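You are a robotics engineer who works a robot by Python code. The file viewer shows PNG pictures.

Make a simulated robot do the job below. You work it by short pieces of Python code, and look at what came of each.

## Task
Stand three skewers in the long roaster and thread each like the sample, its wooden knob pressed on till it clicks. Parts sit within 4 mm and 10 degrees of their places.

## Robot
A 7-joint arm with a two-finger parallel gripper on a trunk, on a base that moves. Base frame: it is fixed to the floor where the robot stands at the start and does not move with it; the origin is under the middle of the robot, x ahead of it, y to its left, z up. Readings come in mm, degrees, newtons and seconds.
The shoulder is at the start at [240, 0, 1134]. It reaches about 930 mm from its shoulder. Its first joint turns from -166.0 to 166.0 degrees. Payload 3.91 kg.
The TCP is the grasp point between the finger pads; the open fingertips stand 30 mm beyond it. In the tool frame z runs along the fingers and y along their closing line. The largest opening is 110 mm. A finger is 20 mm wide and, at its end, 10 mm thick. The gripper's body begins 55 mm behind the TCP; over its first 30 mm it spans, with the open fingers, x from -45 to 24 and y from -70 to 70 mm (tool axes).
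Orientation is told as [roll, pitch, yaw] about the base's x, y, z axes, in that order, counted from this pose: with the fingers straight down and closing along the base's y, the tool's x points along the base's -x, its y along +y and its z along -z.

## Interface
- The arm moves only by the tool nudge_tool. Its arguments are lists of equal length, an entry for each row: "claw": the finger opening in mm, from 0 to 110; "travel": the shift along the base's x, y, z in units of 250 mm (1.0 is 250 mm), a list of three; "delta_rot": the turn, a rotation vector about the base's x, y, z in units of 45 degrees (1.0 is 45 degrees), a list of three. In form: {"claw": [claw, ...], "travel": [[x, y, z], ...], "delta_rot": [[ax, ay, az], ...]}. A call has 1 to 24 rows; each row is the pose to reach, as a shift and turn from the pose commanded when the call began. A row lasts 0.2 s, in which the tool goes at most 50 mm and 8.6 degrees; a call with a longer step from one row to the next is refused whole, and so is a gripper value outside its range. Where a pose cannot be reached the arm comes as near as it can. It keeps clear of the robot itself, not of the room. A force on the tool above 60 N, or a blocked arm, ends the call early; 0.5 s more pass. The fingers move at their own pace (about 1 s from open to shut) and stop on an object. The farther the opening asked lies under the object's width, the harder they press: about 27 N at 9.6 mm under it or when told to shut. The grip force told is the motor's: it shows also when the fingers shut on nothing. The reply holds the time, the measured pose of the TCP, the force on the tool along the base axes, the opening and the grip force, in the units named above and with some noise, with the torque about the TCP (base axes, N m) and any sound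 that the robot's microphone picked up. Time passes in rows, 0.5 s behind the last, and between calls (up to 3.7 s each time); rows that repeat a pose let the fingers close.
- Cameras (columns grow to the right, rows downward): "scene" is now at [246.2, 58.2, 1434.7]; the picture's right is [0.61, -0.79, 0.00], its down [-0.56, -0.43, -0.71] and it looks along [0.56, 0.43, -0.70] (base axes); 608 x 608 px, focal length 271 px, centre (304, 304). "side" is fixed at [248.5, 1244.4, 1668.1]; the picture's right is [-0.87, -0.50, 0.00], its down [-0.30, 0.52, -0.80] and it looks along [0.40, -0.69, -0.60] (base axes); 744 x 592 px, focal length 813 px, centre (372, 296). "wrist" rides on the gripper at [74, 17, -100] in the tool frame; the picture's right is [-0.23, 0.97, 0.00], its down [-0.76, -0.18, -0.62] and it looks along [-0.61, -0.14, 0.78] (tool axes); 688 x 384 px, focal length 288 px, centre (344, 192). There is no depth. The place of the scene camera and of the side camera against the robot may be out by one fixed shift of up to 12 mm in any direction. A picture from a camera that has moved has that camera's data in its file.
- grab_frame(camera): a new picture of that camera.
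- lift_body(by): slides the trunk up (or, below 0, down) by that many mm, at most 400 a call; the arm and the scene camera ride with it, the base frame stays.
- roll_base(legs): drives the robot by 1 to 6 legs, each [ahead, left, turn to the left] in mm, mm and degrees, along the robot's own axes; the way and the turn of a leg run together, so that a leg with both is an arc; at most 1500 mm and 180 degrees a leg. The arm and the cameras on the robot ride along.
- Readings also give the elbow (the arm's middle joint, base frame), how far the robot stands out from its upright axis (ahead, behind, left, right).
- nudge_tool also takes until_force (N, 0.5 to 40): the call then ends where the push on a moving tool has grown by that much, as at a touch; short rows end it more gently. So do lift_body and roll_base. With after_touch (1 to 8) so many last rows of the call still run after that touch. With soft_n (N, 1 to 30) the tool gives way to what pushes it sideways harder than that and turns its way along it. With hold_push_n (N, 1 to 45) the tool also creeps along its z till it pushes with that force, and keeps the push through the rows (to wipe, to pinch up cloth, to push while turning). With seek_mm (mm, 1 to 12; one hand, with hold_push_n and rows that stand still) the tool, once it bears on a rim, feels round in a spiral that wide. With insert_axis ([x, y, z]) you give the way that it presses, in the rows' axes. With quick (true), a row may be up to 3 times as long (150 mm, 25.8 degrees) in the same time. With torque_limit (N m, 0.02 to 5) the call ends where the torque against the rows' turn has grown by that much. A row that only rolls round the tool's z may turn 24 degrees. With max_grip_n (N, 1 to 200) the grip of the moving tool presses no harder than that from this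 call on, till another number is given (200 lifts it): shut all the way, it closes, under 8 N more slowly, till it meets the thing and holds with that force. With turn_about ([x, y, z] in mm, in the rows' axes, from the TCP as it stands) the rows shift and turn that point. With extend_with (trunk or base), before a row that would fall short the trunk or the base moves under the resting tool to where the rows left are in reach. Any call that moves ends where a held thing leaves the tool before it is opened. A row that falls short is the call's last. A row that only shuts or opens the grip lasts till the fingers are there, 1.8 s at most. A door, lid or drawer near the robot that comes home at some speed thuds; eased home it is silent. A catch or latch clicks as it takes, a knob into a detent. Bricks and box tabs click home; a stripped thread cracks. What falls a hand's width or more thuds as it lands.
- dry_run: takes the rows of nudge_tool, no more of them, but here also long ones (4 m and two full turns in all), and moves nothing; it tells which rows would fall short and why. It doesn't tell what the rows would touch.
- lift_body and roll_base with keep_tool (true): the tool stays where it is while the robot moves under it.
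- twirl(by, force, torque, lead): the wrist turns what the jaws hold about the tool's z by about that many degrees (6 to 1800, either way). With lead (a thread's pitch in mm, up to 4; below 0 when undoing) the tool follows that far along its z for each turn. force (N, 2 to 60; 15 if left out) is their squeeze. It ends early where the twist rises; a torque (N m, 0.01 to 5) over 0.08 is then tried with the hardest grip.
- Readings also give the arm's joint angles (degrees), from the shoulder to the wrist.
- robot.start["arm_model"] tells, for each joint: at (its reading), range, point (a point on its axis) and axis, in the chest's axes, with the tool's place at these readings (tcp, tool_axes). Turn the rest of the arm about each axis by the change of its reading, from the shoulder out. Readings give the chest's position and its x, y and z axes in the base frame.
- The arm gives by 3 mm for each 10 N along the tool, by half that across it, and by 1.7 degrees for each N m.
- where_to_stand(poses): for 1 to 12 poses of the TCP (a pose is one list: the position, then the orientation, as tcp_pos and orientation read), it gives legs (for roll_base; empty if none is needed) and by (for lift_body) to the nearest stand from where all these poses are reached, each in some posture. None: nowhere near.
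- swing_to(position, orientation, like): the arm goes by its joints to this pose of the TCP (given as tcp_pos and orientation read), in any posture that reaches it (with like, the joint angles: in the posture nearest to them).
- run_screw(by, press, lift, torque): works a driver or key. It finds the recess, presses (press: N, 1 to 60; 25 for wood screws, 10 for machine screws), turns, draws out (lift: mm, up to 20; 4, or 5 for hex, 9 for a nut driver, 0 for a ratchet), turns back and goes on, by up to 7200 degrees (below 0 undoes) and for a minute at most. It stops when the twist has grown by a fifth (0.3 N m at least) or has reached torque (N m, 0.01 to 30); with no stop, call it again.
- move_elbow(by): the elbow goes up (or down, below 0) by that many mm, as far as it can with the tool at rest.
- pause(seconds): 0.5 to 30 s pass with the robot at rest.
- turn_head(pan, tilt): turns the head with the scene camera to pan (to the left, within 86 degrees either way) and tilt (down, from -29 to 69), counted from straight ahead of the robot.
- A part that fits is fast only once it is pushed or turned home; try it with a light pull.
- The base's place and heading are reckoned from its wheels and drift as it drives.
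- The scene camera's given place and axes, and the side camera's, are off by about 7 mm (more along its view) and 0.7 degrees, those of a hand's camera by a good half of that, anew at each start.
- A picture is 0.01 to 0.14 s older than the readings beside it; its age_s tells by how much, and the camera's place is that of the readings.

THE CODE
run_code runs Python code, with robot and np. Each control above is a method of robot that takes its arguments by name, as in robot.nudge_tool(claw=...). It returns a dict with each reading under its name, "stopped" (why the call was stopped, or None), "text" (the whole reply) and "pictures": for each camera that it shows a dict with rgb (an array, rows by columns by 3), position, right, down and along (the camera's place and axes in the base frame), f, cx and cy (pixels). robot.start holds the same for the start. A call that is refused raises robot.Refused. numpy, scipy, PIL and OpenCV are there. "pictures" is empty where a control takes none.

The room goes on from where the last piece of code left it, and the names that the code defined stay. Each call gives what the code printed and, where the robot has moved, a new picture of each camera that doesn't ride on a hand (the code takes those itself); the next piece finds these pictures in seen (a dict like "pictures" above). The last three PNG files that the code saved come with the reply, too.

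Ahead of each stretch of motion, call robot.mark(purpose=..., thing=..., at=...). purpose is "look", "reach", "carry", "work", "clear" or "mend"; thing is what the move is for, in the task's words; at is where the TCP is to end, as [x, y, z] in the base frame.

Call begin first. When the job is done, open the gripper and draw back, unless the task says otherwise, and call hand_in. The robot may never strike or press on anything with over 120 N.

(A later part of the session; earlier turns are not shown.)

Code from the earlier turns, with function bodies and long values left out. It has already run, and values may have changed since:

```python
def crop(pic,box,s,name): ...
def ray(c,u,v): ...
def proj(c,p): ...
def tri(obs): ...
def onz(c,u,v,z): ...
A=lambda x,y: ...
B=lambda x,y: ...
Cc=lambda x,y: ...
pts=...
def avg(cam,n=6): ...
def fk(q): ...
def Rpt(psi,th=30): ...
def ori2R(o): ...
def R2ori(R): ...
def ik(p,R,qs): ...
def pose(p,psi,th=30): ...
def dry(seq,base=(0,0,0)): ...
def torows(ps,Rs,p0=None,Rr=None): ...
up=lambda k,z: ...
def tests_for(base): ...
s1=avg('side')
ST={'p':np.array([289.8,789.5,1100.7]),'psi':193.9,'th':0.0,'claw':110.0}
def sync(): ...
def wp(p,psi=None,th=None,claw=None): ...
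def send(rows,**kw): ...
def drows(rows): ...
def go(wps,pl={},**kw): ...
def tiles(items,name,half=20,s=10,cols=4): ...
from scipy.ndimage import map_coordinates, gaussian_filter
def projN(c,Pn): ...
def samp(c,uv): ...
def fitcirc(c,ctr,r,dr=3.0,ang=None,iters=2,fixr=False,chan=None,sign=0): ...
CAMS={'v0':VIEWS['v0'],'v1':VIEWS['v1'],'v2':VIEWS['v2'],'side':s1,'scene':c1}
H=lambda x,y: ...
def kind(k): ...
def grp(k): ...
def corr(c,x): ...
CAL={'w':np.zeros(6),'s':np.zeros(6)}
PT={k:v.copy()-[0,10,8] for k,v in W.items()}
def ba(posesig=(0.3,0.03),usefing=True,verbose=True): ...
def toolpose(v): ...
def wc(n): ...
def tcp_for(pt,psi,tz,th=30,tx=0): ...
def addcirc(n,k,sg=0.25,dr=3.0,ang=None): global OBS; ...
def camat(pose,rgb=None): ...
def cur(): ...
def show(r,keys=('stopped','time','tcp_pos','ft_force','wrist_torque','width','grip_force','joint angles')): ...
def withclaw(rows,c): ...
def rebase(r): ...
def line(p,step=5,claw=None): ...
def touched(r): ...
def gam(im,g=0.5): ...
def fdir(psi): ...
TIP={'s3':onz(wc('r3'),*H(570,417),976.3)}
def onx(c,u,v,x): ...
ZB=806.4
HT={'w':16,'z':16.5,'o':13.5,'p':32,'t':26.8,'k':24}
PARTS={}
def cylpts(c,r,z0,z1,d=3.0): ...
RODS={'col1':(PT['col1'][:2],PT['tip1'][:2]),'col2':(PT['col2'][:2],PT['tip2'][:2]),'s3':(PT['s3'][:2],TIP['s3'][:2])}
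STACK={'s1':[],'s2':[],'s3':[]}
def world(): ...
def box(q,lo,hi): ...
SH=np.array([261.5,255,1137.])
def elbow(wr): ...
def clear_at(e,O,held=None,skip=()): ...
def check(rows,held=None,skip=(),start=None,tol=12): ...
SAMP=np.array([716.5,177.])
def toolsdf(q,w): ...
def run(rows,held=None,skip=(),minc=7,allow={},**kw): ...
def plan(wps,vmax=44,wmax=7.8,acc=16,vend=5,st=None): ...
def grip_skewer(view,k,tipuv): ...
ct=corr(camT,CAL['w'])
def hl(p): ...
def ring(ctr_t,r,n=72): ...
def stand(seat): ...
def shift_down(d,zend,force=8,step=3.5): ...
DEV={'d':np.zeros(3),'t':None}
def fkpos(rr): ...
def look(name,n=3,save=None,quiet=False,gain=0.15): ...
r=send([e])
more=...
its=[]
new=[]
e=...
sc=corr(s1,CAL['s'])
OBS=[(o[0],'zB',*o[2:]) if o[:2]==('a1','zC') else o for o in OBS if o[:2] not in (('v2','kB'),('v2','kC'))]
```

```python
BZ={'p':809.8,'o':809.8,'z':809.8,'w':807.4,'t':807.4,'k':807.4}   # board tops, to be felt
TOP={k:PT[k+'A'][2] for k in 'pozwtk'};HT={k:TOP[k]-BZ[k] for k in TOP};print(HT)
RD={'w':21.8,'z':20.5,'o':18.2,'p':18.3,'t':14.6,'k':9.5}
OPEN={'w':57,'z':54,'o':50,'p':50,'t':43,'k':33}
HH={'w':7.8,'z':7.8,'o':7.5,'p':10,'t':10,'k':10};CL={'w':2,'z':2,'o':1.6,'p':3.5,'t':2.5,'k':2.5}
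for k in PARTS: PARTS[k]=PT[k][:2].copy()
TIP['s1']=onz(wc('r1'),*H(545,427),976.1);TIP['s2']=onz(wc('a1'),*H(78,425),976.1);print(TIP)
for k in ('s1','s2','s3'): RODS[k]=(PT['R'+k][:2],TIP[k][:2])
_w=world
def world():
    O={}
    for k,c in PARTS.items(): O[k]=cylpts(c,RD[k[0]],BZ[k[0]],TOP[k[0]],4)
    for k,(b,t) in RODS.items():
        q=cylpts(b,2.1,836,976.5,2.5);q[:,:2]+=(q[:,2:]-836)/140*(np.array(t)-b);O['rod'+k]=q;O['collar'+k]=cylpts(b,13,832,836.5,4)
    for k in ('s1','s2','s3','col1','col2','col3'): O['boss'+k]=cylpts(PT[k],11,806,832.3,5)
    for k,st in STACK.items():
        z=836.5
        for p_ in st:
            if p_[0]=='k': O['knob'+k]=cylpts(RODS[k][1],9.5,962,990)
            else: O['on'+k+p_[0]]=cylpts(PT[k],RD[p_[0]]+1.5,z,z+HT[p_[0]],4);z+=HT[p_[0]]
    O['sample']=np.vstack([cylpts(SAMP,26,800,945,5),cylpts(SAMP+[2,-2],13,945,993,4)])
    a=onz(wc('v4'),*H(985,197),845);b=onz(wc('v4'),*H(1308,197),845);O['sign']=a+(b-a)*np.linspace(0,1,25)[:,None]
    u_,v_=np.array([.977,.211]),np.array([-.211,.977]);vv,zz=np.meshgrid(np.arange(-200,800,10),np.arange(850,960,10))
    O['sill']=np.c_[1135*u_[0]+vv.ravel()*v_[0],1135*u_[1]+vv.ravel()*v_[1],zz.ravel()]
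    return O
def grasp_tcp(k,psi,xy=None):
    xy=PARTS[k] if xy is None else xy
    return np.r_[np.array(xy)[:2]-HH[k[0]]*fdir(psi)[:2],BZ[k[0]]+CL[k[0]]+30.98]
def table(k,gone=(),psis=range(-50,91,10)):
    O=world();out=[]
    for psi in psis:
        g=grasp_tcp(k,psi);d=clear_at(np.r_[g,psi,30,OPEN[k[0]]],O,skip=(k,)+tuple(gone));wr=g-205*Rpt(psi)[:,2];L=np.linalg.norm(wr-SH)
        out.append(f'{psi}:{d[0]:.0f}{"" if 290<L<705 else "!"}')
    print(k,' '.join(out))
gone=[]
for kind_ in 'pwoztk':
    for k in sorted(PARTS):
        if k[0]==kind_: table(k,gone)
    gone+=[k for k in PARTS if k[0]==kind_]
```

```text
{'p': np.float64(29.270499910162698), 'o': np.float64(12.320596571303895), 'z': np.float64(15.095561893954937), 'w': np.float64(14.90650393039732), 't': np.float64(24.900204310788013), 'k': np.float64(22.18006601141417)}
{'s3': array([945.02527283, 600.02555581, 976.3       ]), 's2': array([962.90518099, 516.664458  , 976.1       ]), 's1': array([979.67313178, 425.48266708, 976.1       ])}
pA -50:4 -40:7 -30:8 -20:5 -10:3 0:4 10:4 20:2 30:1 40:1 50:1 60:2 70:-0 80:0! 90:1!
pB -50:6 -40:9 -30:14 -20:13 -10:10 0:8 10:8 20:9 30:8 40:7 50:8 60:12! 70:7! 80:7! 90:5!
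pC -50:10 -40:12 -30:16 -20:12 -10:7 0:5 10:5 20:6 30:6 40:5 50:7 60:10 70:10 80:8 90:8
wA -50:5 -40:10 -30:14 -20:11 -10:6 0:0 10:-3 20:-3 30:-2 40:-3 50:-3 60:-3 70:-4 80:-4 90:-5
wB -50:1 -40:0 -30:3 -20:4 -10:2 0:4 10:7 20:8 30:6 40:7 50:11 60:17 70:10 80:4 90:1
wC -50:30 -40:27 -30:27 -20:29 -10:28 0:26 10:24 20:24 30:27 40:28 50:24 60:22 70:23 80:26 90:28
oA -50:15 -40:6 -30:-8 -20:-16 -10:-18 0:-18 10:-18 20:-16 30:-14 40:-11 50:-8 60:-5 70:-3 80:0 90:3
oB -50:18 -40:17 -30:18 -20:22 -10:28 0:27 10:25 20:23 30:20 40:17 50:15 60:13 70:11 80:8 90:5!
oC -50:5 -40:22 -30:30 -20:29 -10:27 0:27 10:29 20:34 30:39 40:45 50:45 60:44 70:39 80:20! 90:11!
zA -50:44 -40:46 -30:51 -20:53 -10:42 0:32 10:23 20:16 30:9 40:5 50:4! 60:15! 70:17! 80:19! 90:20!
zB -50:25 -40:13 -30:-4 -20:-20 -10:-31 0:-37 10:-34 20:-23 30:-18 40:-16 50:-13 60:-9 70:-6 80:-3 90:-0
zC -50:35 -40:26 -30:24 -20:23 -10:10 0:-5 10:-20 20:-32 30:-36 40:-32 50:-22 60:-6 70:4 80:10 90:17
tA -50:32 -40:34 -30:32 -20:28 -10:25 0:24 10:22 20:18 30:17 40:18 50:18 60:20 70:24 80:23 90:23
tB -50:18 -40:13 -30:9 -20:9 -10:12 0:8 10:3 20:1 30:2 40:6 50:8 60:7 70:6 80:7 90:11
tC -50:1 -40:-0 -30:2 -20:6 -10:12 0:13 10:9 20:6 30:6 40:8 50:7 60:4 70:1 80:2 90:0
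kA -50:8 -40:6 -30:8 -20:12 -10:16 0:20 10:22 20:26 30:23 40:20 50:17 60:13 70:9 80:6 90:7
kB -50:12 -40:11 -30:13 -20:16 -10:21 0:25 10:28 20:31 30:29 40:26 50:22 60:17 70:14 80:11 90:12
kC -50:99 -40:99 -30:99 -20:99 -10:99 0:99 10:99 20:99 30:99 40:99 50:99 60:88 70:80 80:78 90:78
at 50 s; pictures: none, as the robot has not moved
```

```python
def check(rows,held=None,skip=(),start=None,tol=14):
    O=world();K=np.vstack([cur() if start is None else start,rows,rows[-1],rows[-1],rows[-1]]);t=np.arange(len(K))*.2;tt=np.arange(0,t[-1],.05)
    X=np.stack([np.interp(tt,t,K[:,i]) for i in range(6)],1);Y=X.copy()
    for i in range(1,len(Y)): Y[i]=Y[i-1]+(X[i]-Y[i-1])*0.2
    BB={k:(Q.mean(0),np.linalg.norm(Q-Q.mean(0),axis=1).max()) for k,Q in O.items() if k not in skip}
    worst={}
    for Z in (X,Y):
        for i,e in enumerate(Z[::2]):
            z=Rpt(e[3],e[4])[:,2];a=e[:3]+30*z;b=e[:3]-205*z;el=elbow(b)
            def seg(p,a,b): t=np.clip((p-a)@(b-a)/((b-a)@(b-a)),0,1);return np.linalg.norm(p-a-t*(b-a))
            for k,(c,r_) in BB.items():
                if min(seg(c,a,b)-115,seg(c,b,el)-80)>r_ or (O[k][:,2].max()<e[2]-75 and not(held and len(held)>1)): continue
                d,n,_=clear_at(e,{k:O[k]},held)
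                if d<tol and d<worst.get((n,k),(99,))[0]: worst[(n,k)]=(d,round(tt[2*i]/.2,1))
    return worst
def approach_rows(k,psi,back=50,rise=25,via=None,top=75,pre=None):
    p0=ST['p'].copy();g=grasp_tcp(k,psi);pre=pre or max(24,HT[k[0]]+2)
    wps=[wp(p0-0.5*back*fdir(ST['psi'])+[0,0,rise*0.4]),wp(p0-back*fdir(ST['psi'])+[0,0,rise]+0.08*np.r_[(g-p0)[:2],0],claw=OPEN[k[0]])]
    wps+=via or []
    a=g+[0,0,top];l=wps[-1]['p'];d=np.r_[(l-a)[:2],0];d*=min(1,18/np.linalg.norm(d))
    wps+=[wp(a+d,psi+np.clip((ST['psi']-psi)*0.1,-3,3),claw=OPEN[k[0]]),wp(g+[0,0,pre],psi)]
    return plan(wps),g
def approach(k,psi,minc=6,allow={},**kw):
    rows,g=approach_rows(k,psi,**kw);robot.mark(purpose='reach',thing=NAME[k[0]],at=g.round().tolist())
    r=run(rows,minc=minc,allow=allow);n='pre'+k;look(n,save='a.png');return measure_part(n,k)
def measure_part(n,k):
    c=wc(n);z=TOP[k[0]];p=np.r_[PARTS[k],z];its=[]
    if k[0]=='k':
        ctr,rr,rms,e=fitcirc(c,p-[0,0,9],9.5,dr=3.5,iters=3)
    else:
        ctr,rr,rms,e=fitcirc(c,p,4.7,dr=3,sign=1,iters=3)
    print(k,'seen at',ctr.round(1),'d',(ctr[:2]-PARTS[k]).round(1),'r',round(rr,2),'rms',round(rms,2))
    u=proj(c,ctr);tiles([(c['rgb'],u,list(e[::2])+[(*u,(255,0,0))],n)],'b.png',half=60,s=5,cols=1)
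    MEAS[k]=ctr[:2].copy();return ctr
MEAS={}
NAME={'p':'potato','w':'white slice','o':'onion slice','z':'courgette slice','t':'tomato','k':'wooden knob'}
rows,g=approach_rows('pC',-28);print(len(rows),drows(rows),check(rows))
```

```text
11 every row is in reach {('body', 'rods1'): (10.6, np.float64(0.0)), ('finger', 'pC'): (8.9, np.float64(11.0))}
at 50 s; pictures: scene, side
```

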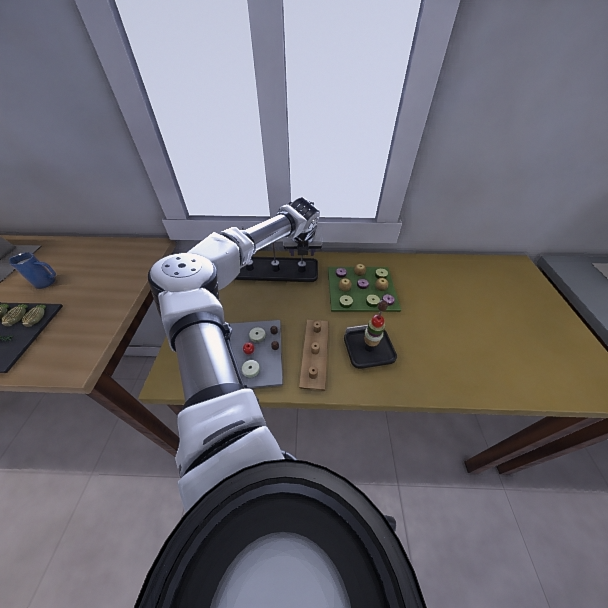

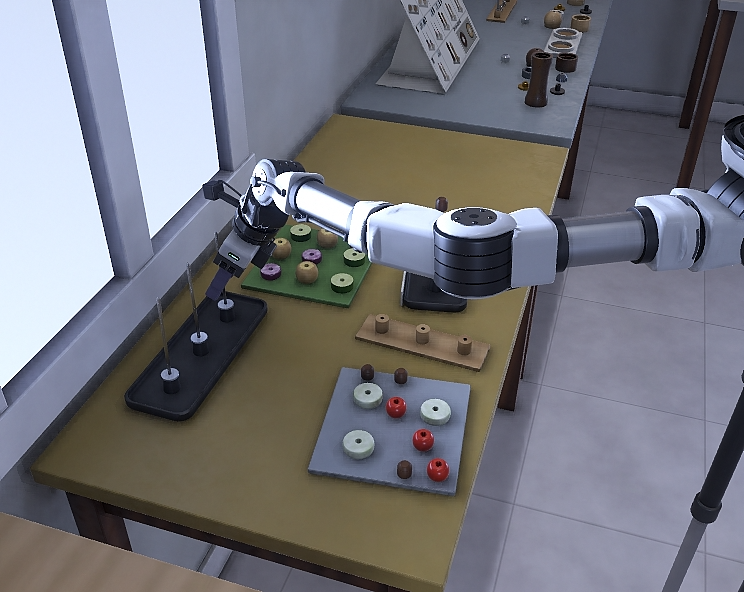

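```python
approach('pC',-28)
```

```text
rows 11 near: {'body-rods1': 10.6, 'finger-pC': 8.9}
stopped: None | time: 52.2 | tcp_pos: [916.3, 275.0, 876.8] | ft_force: [-0.4, -0.3, -0.8] | wrist_torque: [-0.02, -0.02, -0.02] | width: 49.9 | grip_force: 0.1 | joint angles: [-35.9, 86.8, 98.7, 86.4, 98.9, 51.7, -11.6]
prepC pose [915.6 273.7 876.5] -28.0 meas-cmd [-0.1 -0.8  1. ] rot [ 0.35 -0.1   0.15]
pC seen at [924.7 270.5 839.1] d [0.2 0.8] r 4.73 rms 0.05
at 52 s; pictures: scene, side, a.png, b.png
```

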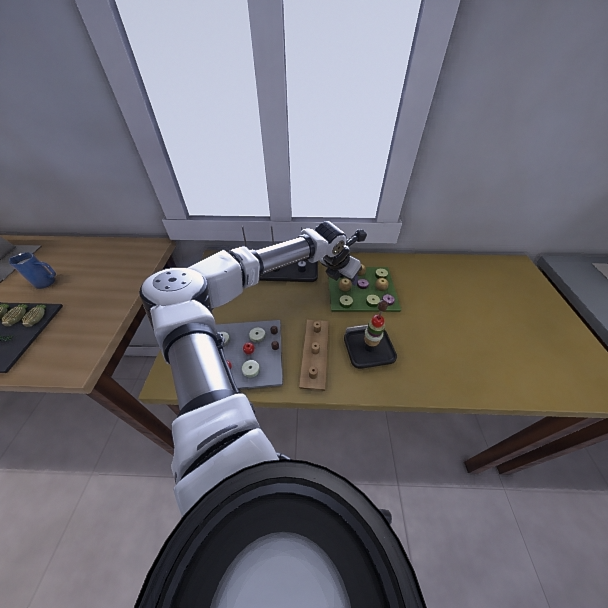

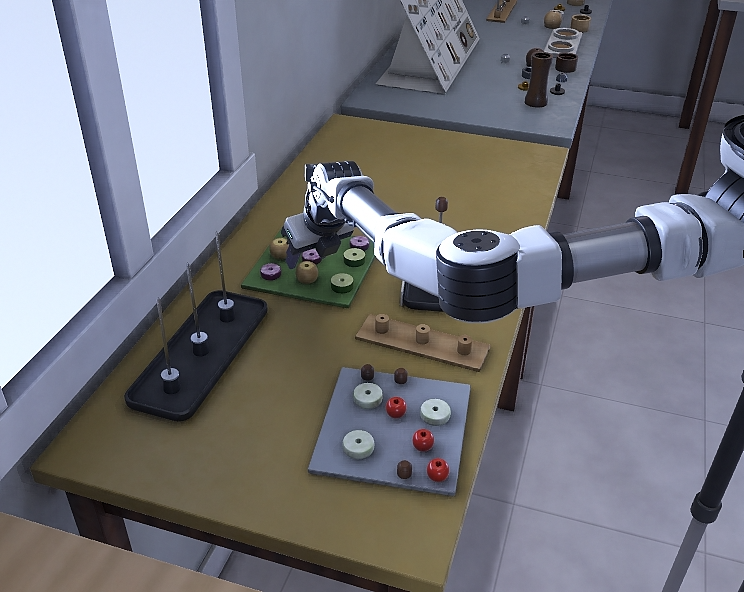

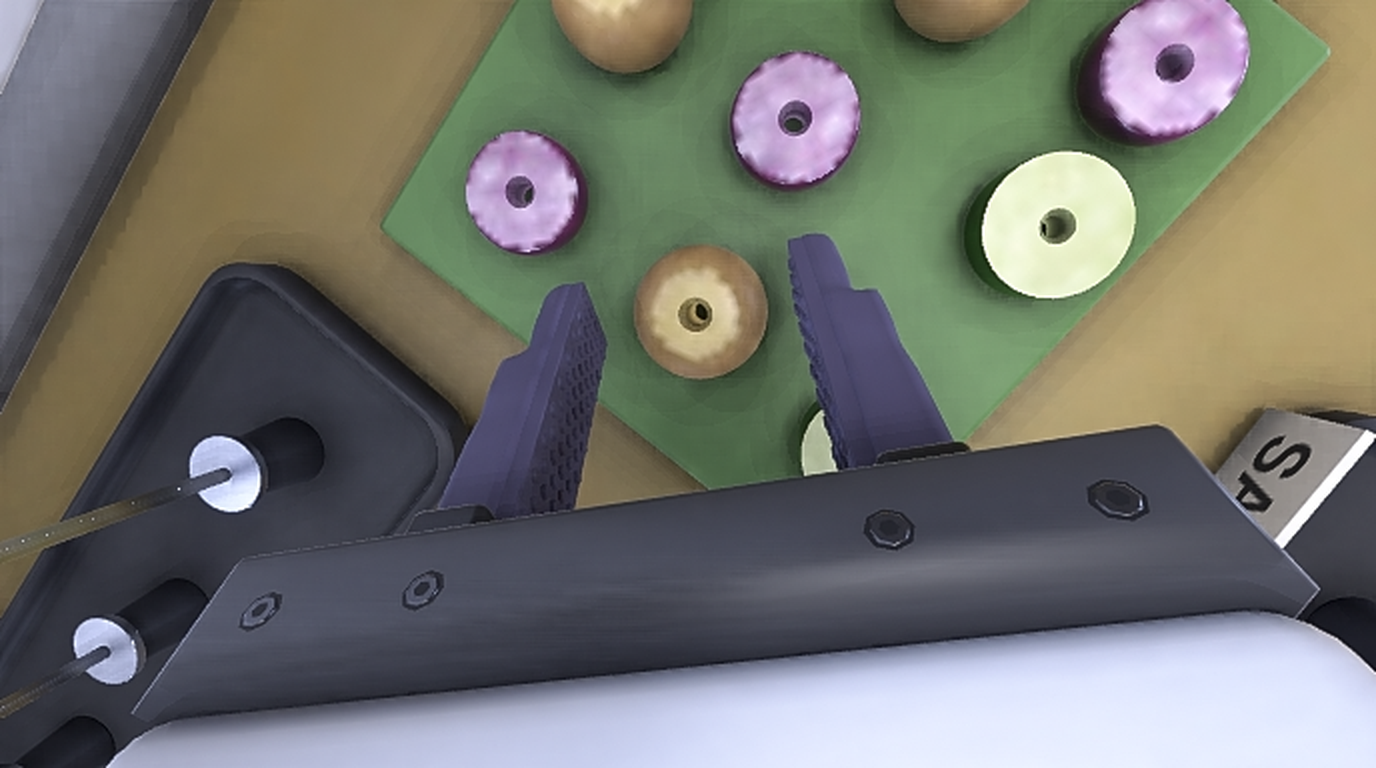

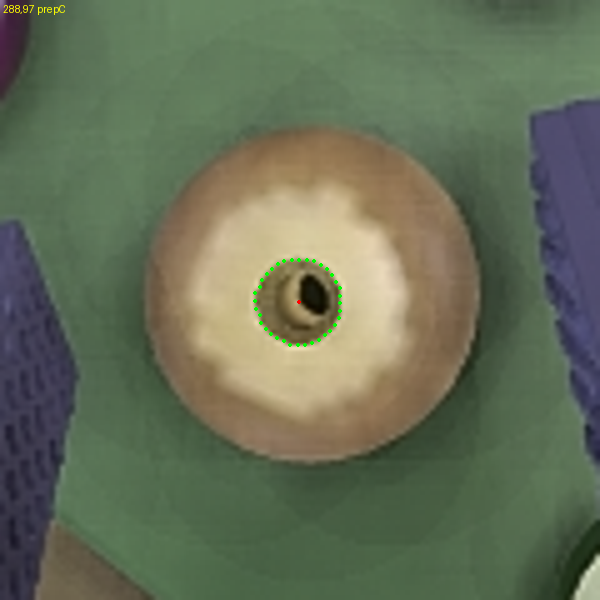

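```python
print('potato outline',fitcirc(wc('prepC'),np.r_[MEAS['pC'],824.5],20,dr=3)[:3])
RD['p']=20;OPEN['p']=54
SQ={'p':33,'w':37,'z':34,'o':29.5,'t':22,'k':0}
HOLD={}
def in_hand(n,k):
    """hole (or outline) of the held part, as (ahead,left,up) from the TCP"""
    c=dict(ct);R=Rpt(0);c.update(position=R@ct['position'],right=R@ct['right'],down=R@ct['down'],along=R@ct['along'],rgb=CAMS[n]['rgb'])
    zt=HOLD['top'];out={}
    if k[0]!='k':
        a,r1_,e1,p1=fitcirc(c,[HH[k[0]],0,zt],4.7,dr=3,sign=1,iters=3)
    else:
        a,r1_,e1,p1=fitcirc(c,[HH[k[0]],0,zt],5.5,dr=2,iters=3)
    zo=zt-(HT[k[0]]/2 if k[0] in 'ptk' else (4 if k[0]=='o' else 1))
    b,r2_,e2,p2=fitcirc(c,[a[0],a[1],zo],RD[k[0]],dr=2,ang=np.r_[-55:56:4,135:226:4],iters=2)
    print(n,'top',a.round(2),round(r1_,2),round(e1,2),'outline',b.round(2),round(r2_,2),round(e2,2))
    HOLD.update(a=a,b=b)
    return (CAMS[n]['rgb'],proj(c,a),list(p1[::2])+list(p2),n)
def grasp(k,**kw):
    psi=ST['psi'];g=grasp_tcp(k,psi,MEAS[k]);cmd=g-0.5*DEV['d']
    robot.mark(purpose='reach',thing=NAME[k[0]],at=g.round().tolist())
    rows=plan([wp(cmd+[0,0,8],claw=OPEN[k[0]]),wp(cmd)],vend=3);w=check(rows,skip=(k,));print('near',{f'{a}-{b}':v[0] for (a,b),v in w.items()})
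    assert all(v[0]>3 for v in w.values()),w
    r=send(withclaw(rows,SQ[k[0]]),**kw);show(r);return after_grasp(k)
def after_grasp(k):
    n='got'+k;c=look(n);HOLD.clear();HOLD.update(k=k,top=TOP[k[0]]-c['tp'][2]);HOLD['bot']=HOLD['top']-HT[k[0]]
    PARTS.pop(k,None);tiles([in_hand(n,k)],'b.png',half=64,s=6,cols=1)
grasp('pC')
```

```text
potato outline (array([924.8077011 , 270.71339283, 824.5       ]), np.float64(20.268429640182017), 0.09408093800142758)
near {}
stopped: None | time: 53.8 | tcp_pos: [916.7, 278.0, 843.6] | ft_force: [0.4, -0.3, 0.7] | wrist_torque: [0.02, 0.0, -0.01] | width: 38.2 | grip_force: 14.1 | joint angles: [-35.5, 84.1, 100.7, 84.6, 100.7, 49.4, -10.9]
gotpC pose [916.  276.2 843.4] -28.0 meas-cmd [ 0.2  0.9 -0.5] rot [ 0.25 -0.07  0.11]
gotpC top [ 9.81  0.12 -4.35] 4.78 0.04 outline [  9.75   0.44 -18.99] 20.32 0.14
at 54 s; pictures: scene, side, b.png
```

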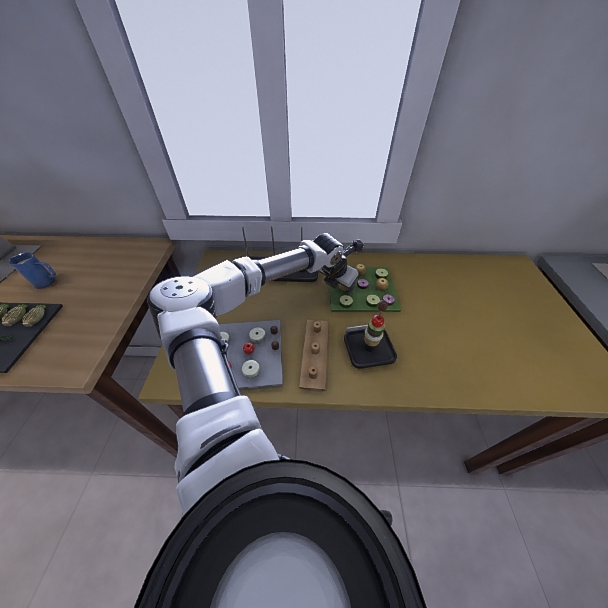

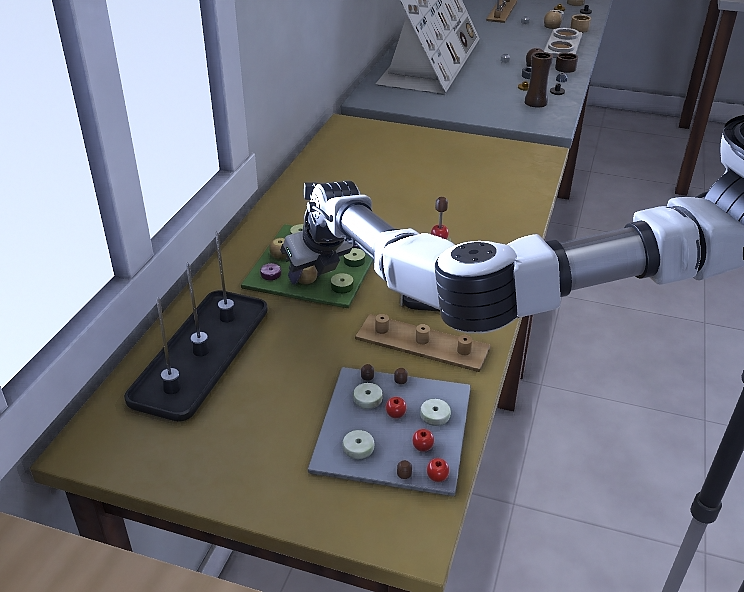

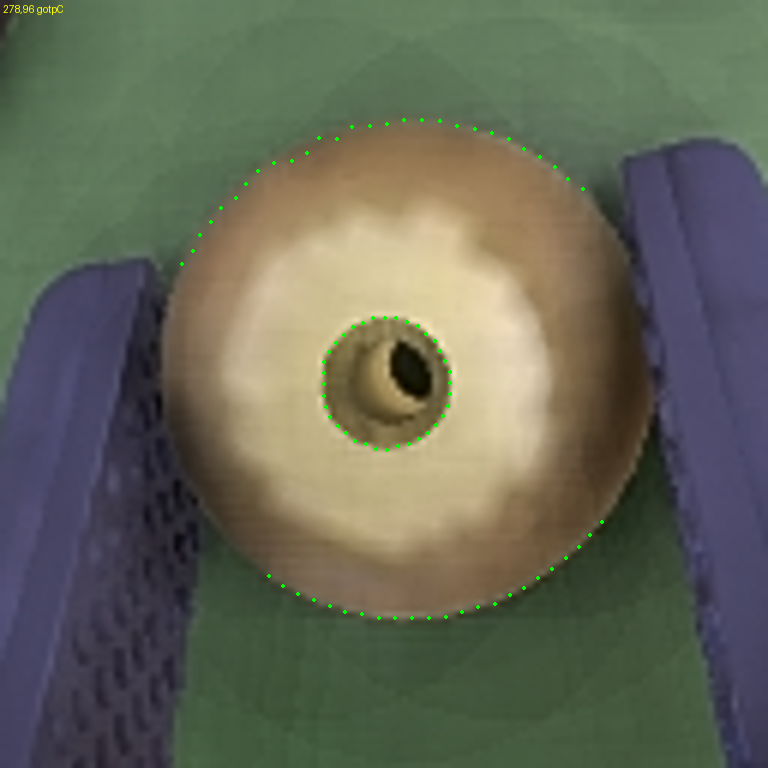

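```python
PSI={'s1':12,'s2':14,'s3':19};ZT=976.1
def held_model():
    k=HOLD['k'];return [(Rpt(0).T@np.array([HOLD['b'][0],0,HOLD['bot']]),RD[k[0]],0,HT[k[0]])]
def hole_off(psi):
    a,b=HOLD['a'],HOLD['b'];k=HOLD['k'][0]
    h=(a+b)/2 if k!='k' else b
    return h[0]*fdir(psi)+0.5*h[1]*fdir(psi+90)
def carry_rows(s,via=None,lift=45,gap=9):
    psi=PSI[s];k=HOLD['k'];p0=ST['p'].copy()
    over=np.r_[TIP[s][:2],ZT-HOLD['bot']]-hole_off(psi);short=1.2*RD[k[0]]+7
    pre=over-short*fdir(psi)+[0,0,gap]
    a=pre-32*fdir(psi)+[0,0,-6]+0.1*np.r_[(p0-pre)[:2],0]
    wps=[wp(p0+[0,0,lift*.45]),wp(p0+[0,0,lift]+0.03*np.r_[(a-p0)[:2],0])]+(via or [])+[wp(a,psi+np.clip((ST['psi']-psi)*0.12,-4,4)),wp(pre,psi)]
    return plan(wps,acc=12),over
def carry(s,minc=6,allow={},**kw):
    rows,over=carry_rows(s,**kw);k=HOLD['k'];HOLD['s']=s
    seatz=836.5+sum(HT[q[0]] for q in STACK[s])-HOLD['bot'] if k[0]!='k' else over[2]-13
    robot.mark(purpose='carry',thing=NAME[k[0]],at=np.r_[over[:2],seatz].round().tolist())
    r=run(rows,held_model(),minc=minc,allow=allow);assert r['grip_force']>5 and abs(r['width']-CAMS['got'+k]['w'])<1.5
    n='at'+k;look(n,save='a.png');t1=in_hand(n,k);c=wc(n);u=proj(c,TIP[s])
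    tiles([t1],'b.png',half=64,s=5,cols=1)
    tiles([(gam(c['rgb'],.8),u,[u],'tip')],'c.png',half=16,s=16,cols=1)
carry('s1')
```

```text
rows 11 near: {'held-rods1': 12.4}
stopped: None | time: 56.4 | tcp_pos: [939.2, 418.6, 1018.2] | ft_force: [-0.3, 0.1, -0.3] | wrist_torque: [0.0, 0.02, -0.01] | width: 38.2 | grip_force: 14.0 | joint angles: [-39.6, 100.6, 93.7, 79.4, 98.5, 65.2, -41.8]
atpC pose [ 939.7  417.3 1019.1] 12.0 meas-cmd [-0.1  0.5  0.4] rot [ 0.24  0.23 -0.01]
atpC top [ 9.8   0.12 -4.35] 4.78 0.05 outline [  9.88   0.55 -18.99] 20.26 0.05
at 56 s; pictures: scene, side, a.png, b.png, c.png
```

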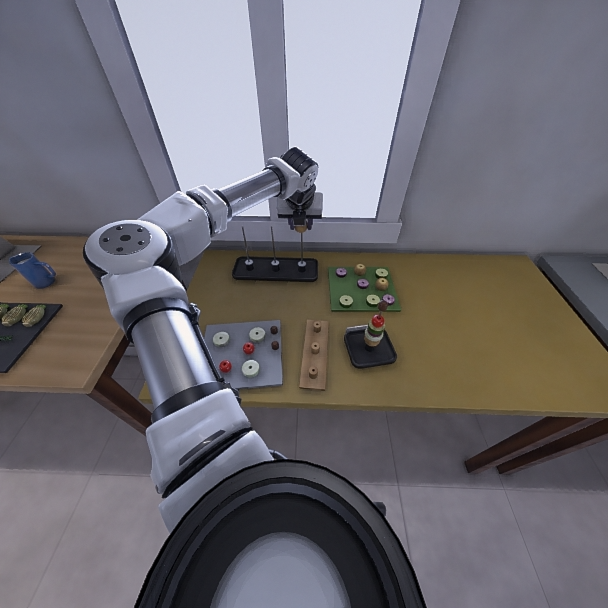

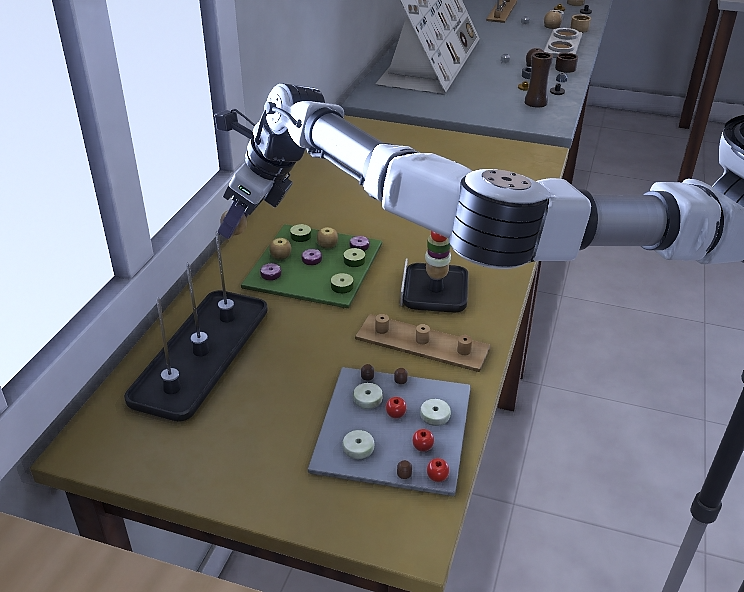

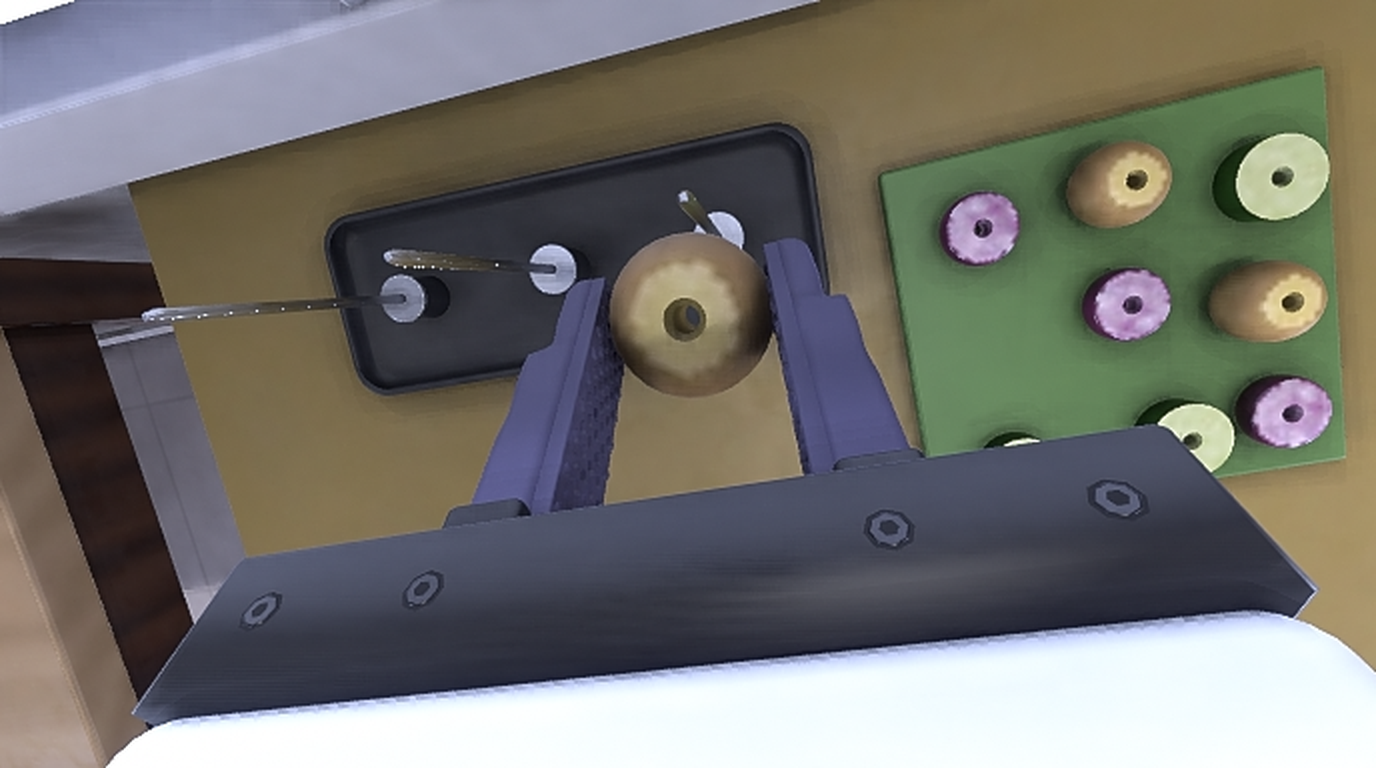

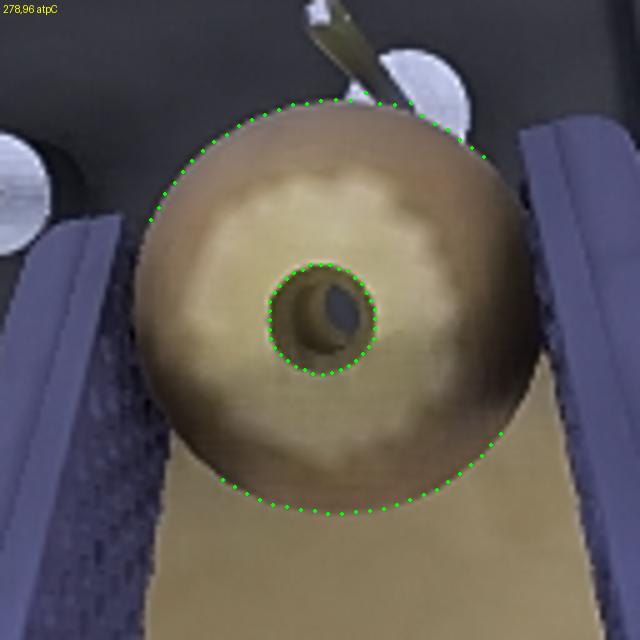

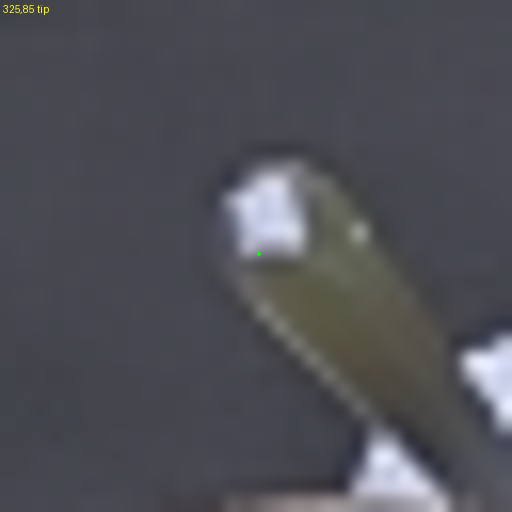

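```python
def find_tip(n,s,rad=9,show_=None):
    c=wc(n);u=proj(c,TIP[s]);dep=(np.array(TIP[s])-c['position'])@c['along'];rp=1.35*c['f']/dep
    g=c['rgb'].astype(float).min(-1);G=gaussian_filter(g,rp*0.7)-0.6*gaussian_filter(g,rp*1.8)
    yy,xx=np.mgrid[0:g.shape[0],0:g.shape[1]];m=np.hypot(xx+.5-u[0],yy+.5-u[1])<rad*rp/2.3
    j=np.unravel_index(np.where(m,G,-1e9).argmax(),g.shape);x,y=j[1]+.5,j[0]+.5
    for i in range(4):
        mm=np.hypot(xx+.5-x,yy+.5-y)<rp*1.35;w_=np.clip(g-0.5*(g[mm].max()+np.percentile(g[mm],10)),0,30)*mm
        x,y=((xx+.5)*w_).sum()/w_.sum(),((yy+.5)*w_).sum()/w_.sum()
    t=onz(c,x,y,ZT);print(s,'tip',t.round(1),'d',(t-TIP[s]).round(1)[:2],'lean',(t-PT['R'+s]).round(1)[:2])
    return t,(gam(c['rgb'],.8),(x,y),[u,(x,y,(255,0,0))],n+s)
def settip(s,t): TIP[s]=np.array(t);RODS[s]=(PT['R'+s][:2],TIP[s][:2])
def enter(depth=14,force=5):
    s=HOLD['s'];psi=ST['psi']
    over=np.r_[TIP[s][:2],ZT-HOLD['bot']]-hole_off(psi)-0.5*DEV['d']
    rows=plan([wp(over-7*fdir(psi)+[0,0,7]),wp(over+[0,0,3.5]),wp(over+[0,0,-depth])],vmax=4.8,wmax=1,acc=8,vend=3)
    r=send(rows,until_force=force);show(r);HOLD['over']=over
    if r['stopped']:
        ST['p'][2]=(r['tcp_pos'][2]+fkpos(r)[2])/2;sync();print('stopped with the bottom %.1f below the tip'%(ZT-HOLD['bot']-ST['p'][2]))
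    return r
t,it=find_tip('atpC','s1');settip('s1',t)
r=enter()
look('inpC',save='a.png');tiles([it,in_hand('inpC','pC')],'b.png',half=50,s=6,cols=2)
```

```text
s1 tip [981.  425.2 976.1] d [ 1.3 -0.3] lean [ 0.1 -0. ]
stopped: None | time: 59.0 | tcp_pos: [970.9, 425.2, 994.5] | ft_force: [0.1, 0.2, 0.4] | wrist_torque: [0.0, -0.03, -0.03] | width: 38.2 | grip_force: 14.3 | joint angles: [-34.7, 97.6, 95.3, 70.3, 99.0, 63.2, -37.6]
inpC pose [971.7 424.  994.8] 12.0 meas-cmd [ 0.3  1.4 -0.9] rot [ 0.32  0.15 -0.05]
inpC top [ 9.8   0.12 -4.35] 4.78 0.05 outline [  9.78   0.54 -18.99] 20.37 0.08
at 59 s; pictures: scene, side, a.png, b.png
```

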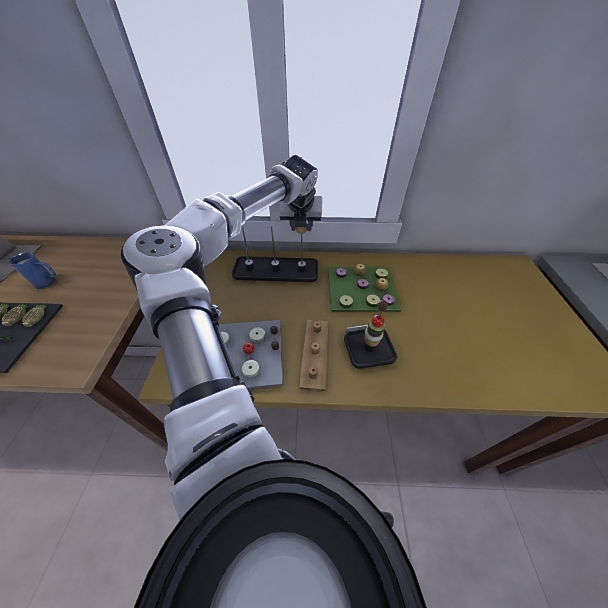

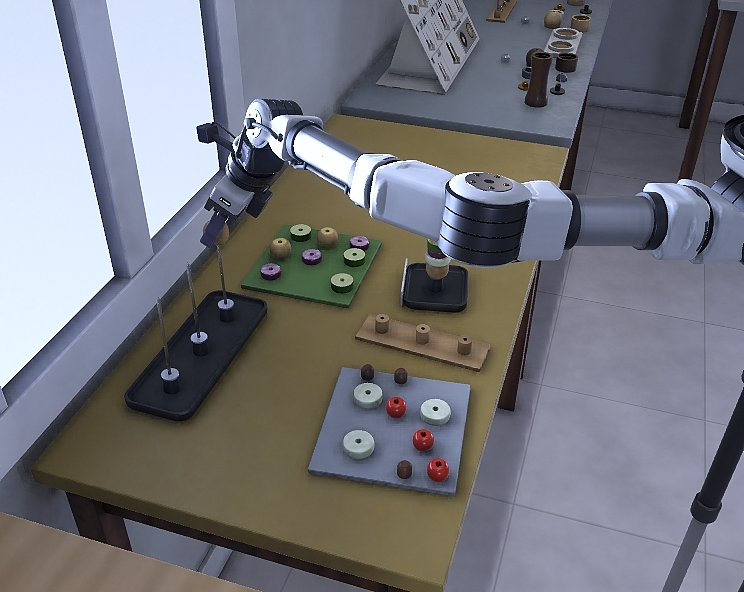

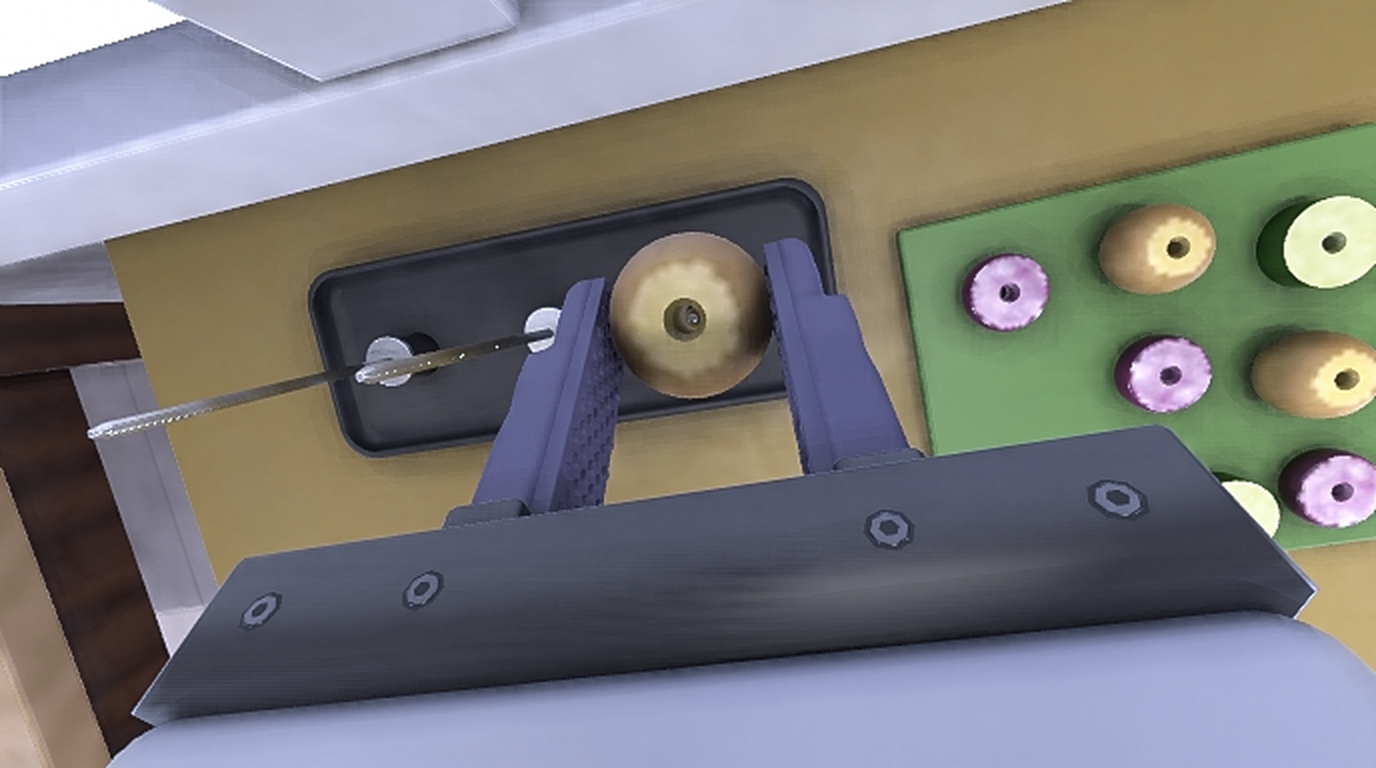

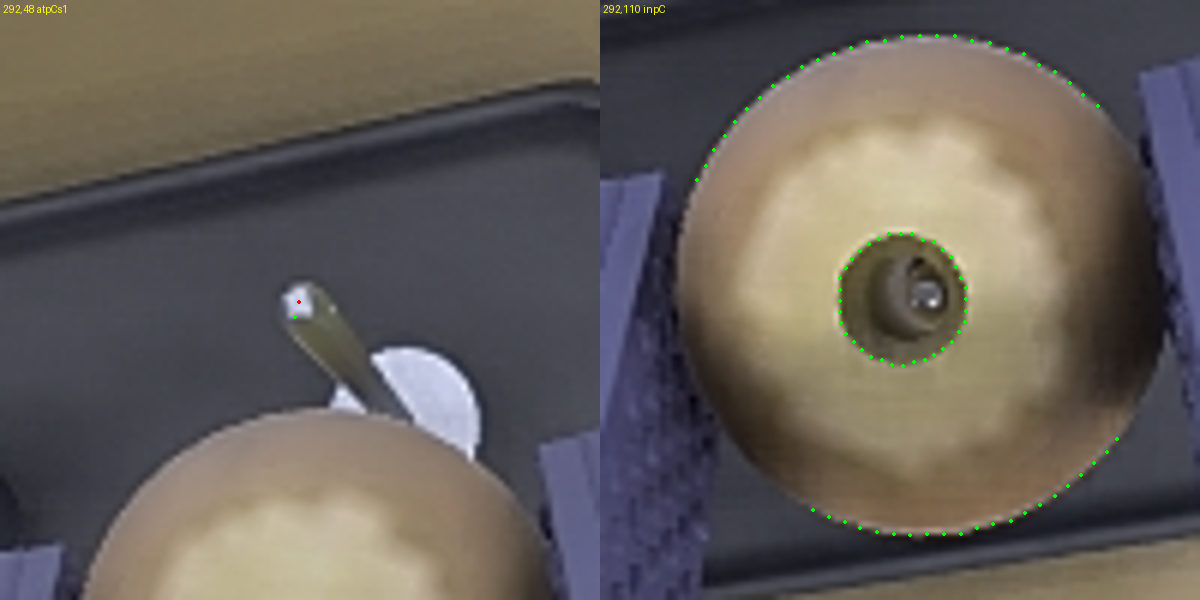

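```python
def seat_pose():
    s=HOLD['s'];return np.r_[PT['R'+s][:2],836.5+sum(HT[q[0]] for q in STACK[s])-HOLD['bot']]-hole_off(ST['psi'])
def slide(above=10):
    st=seat_pose();p0=ST['p'].copy();e=st+[0,0,above]
    r=send(plan([wp(np.r_[(p0[:2]+e[:2]*2)/3,(p0[2]+e[2])/2]),wp(e)],vmax=24,acc=10,vend=5));show(r);return r
def feel(force=3.5,below=5,step=1.6):
    st=seat_pose();r=send(line(st+[0,0,-below],step),until_force=force);show(r)
    if r['stopped']:
        ST['p'][2]=(r['tcp_pos'][2]+fkpos(r)[2])/2;sync()
    print('ended %.1f above the reckoned seat'%((r['tcp_pos'][2]+fkpos(r)[2])/2-st[2]));return r
r=slide(8);r=feel()
look('dnpC',save='a.png');sd=avg('side');crop(sd,(140,210,280,400),5,'b.png')
```

```text
stopped: None | time: 60.8 | tcp_pos: [970.9, 425.5, 878.8] | ft_force: [0.8, -0.5, -0.2] | wrist_torque: [0.0, 0.04, -0.01] | width: 38.2 | grip_force: 14.3 | joint angles: [-33.7, 89.0, 101.5, 69.0, 106.4, 55.0, -40.9]
stopped: stopped in row 9: the force on the tool changed by as much as was asked; the commanded pose now lies on the row's line, as far along as the tool got | time: 63.0 | tcp_pos: [971.2, 423.9, 869.6] | ft_force: [-0.4, 0.3, -0.5] | wrist_torque: [0.0, -0.02, -0.01] | width: 38.2 | grip_force: 14.2 | joint angles: [-33.5, 88.3, 101.9, 68.7, 107.0, 54.4, -41.1]
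  >> ["stopped in row 9: the force on the tool changed by as much as was asked; the commanded pose now lies on the row's line, as far along as the tool got"]
ended -0.1 above the reckoned seat
dnpC pose [971.5 423.1 869.9] 12.0 meas-cmd [ 0.2  0.1 -0.2] rot [ 0.33  0.17 -0.09]
at 63 s; pictures: scene, side, a.png, b.png
```

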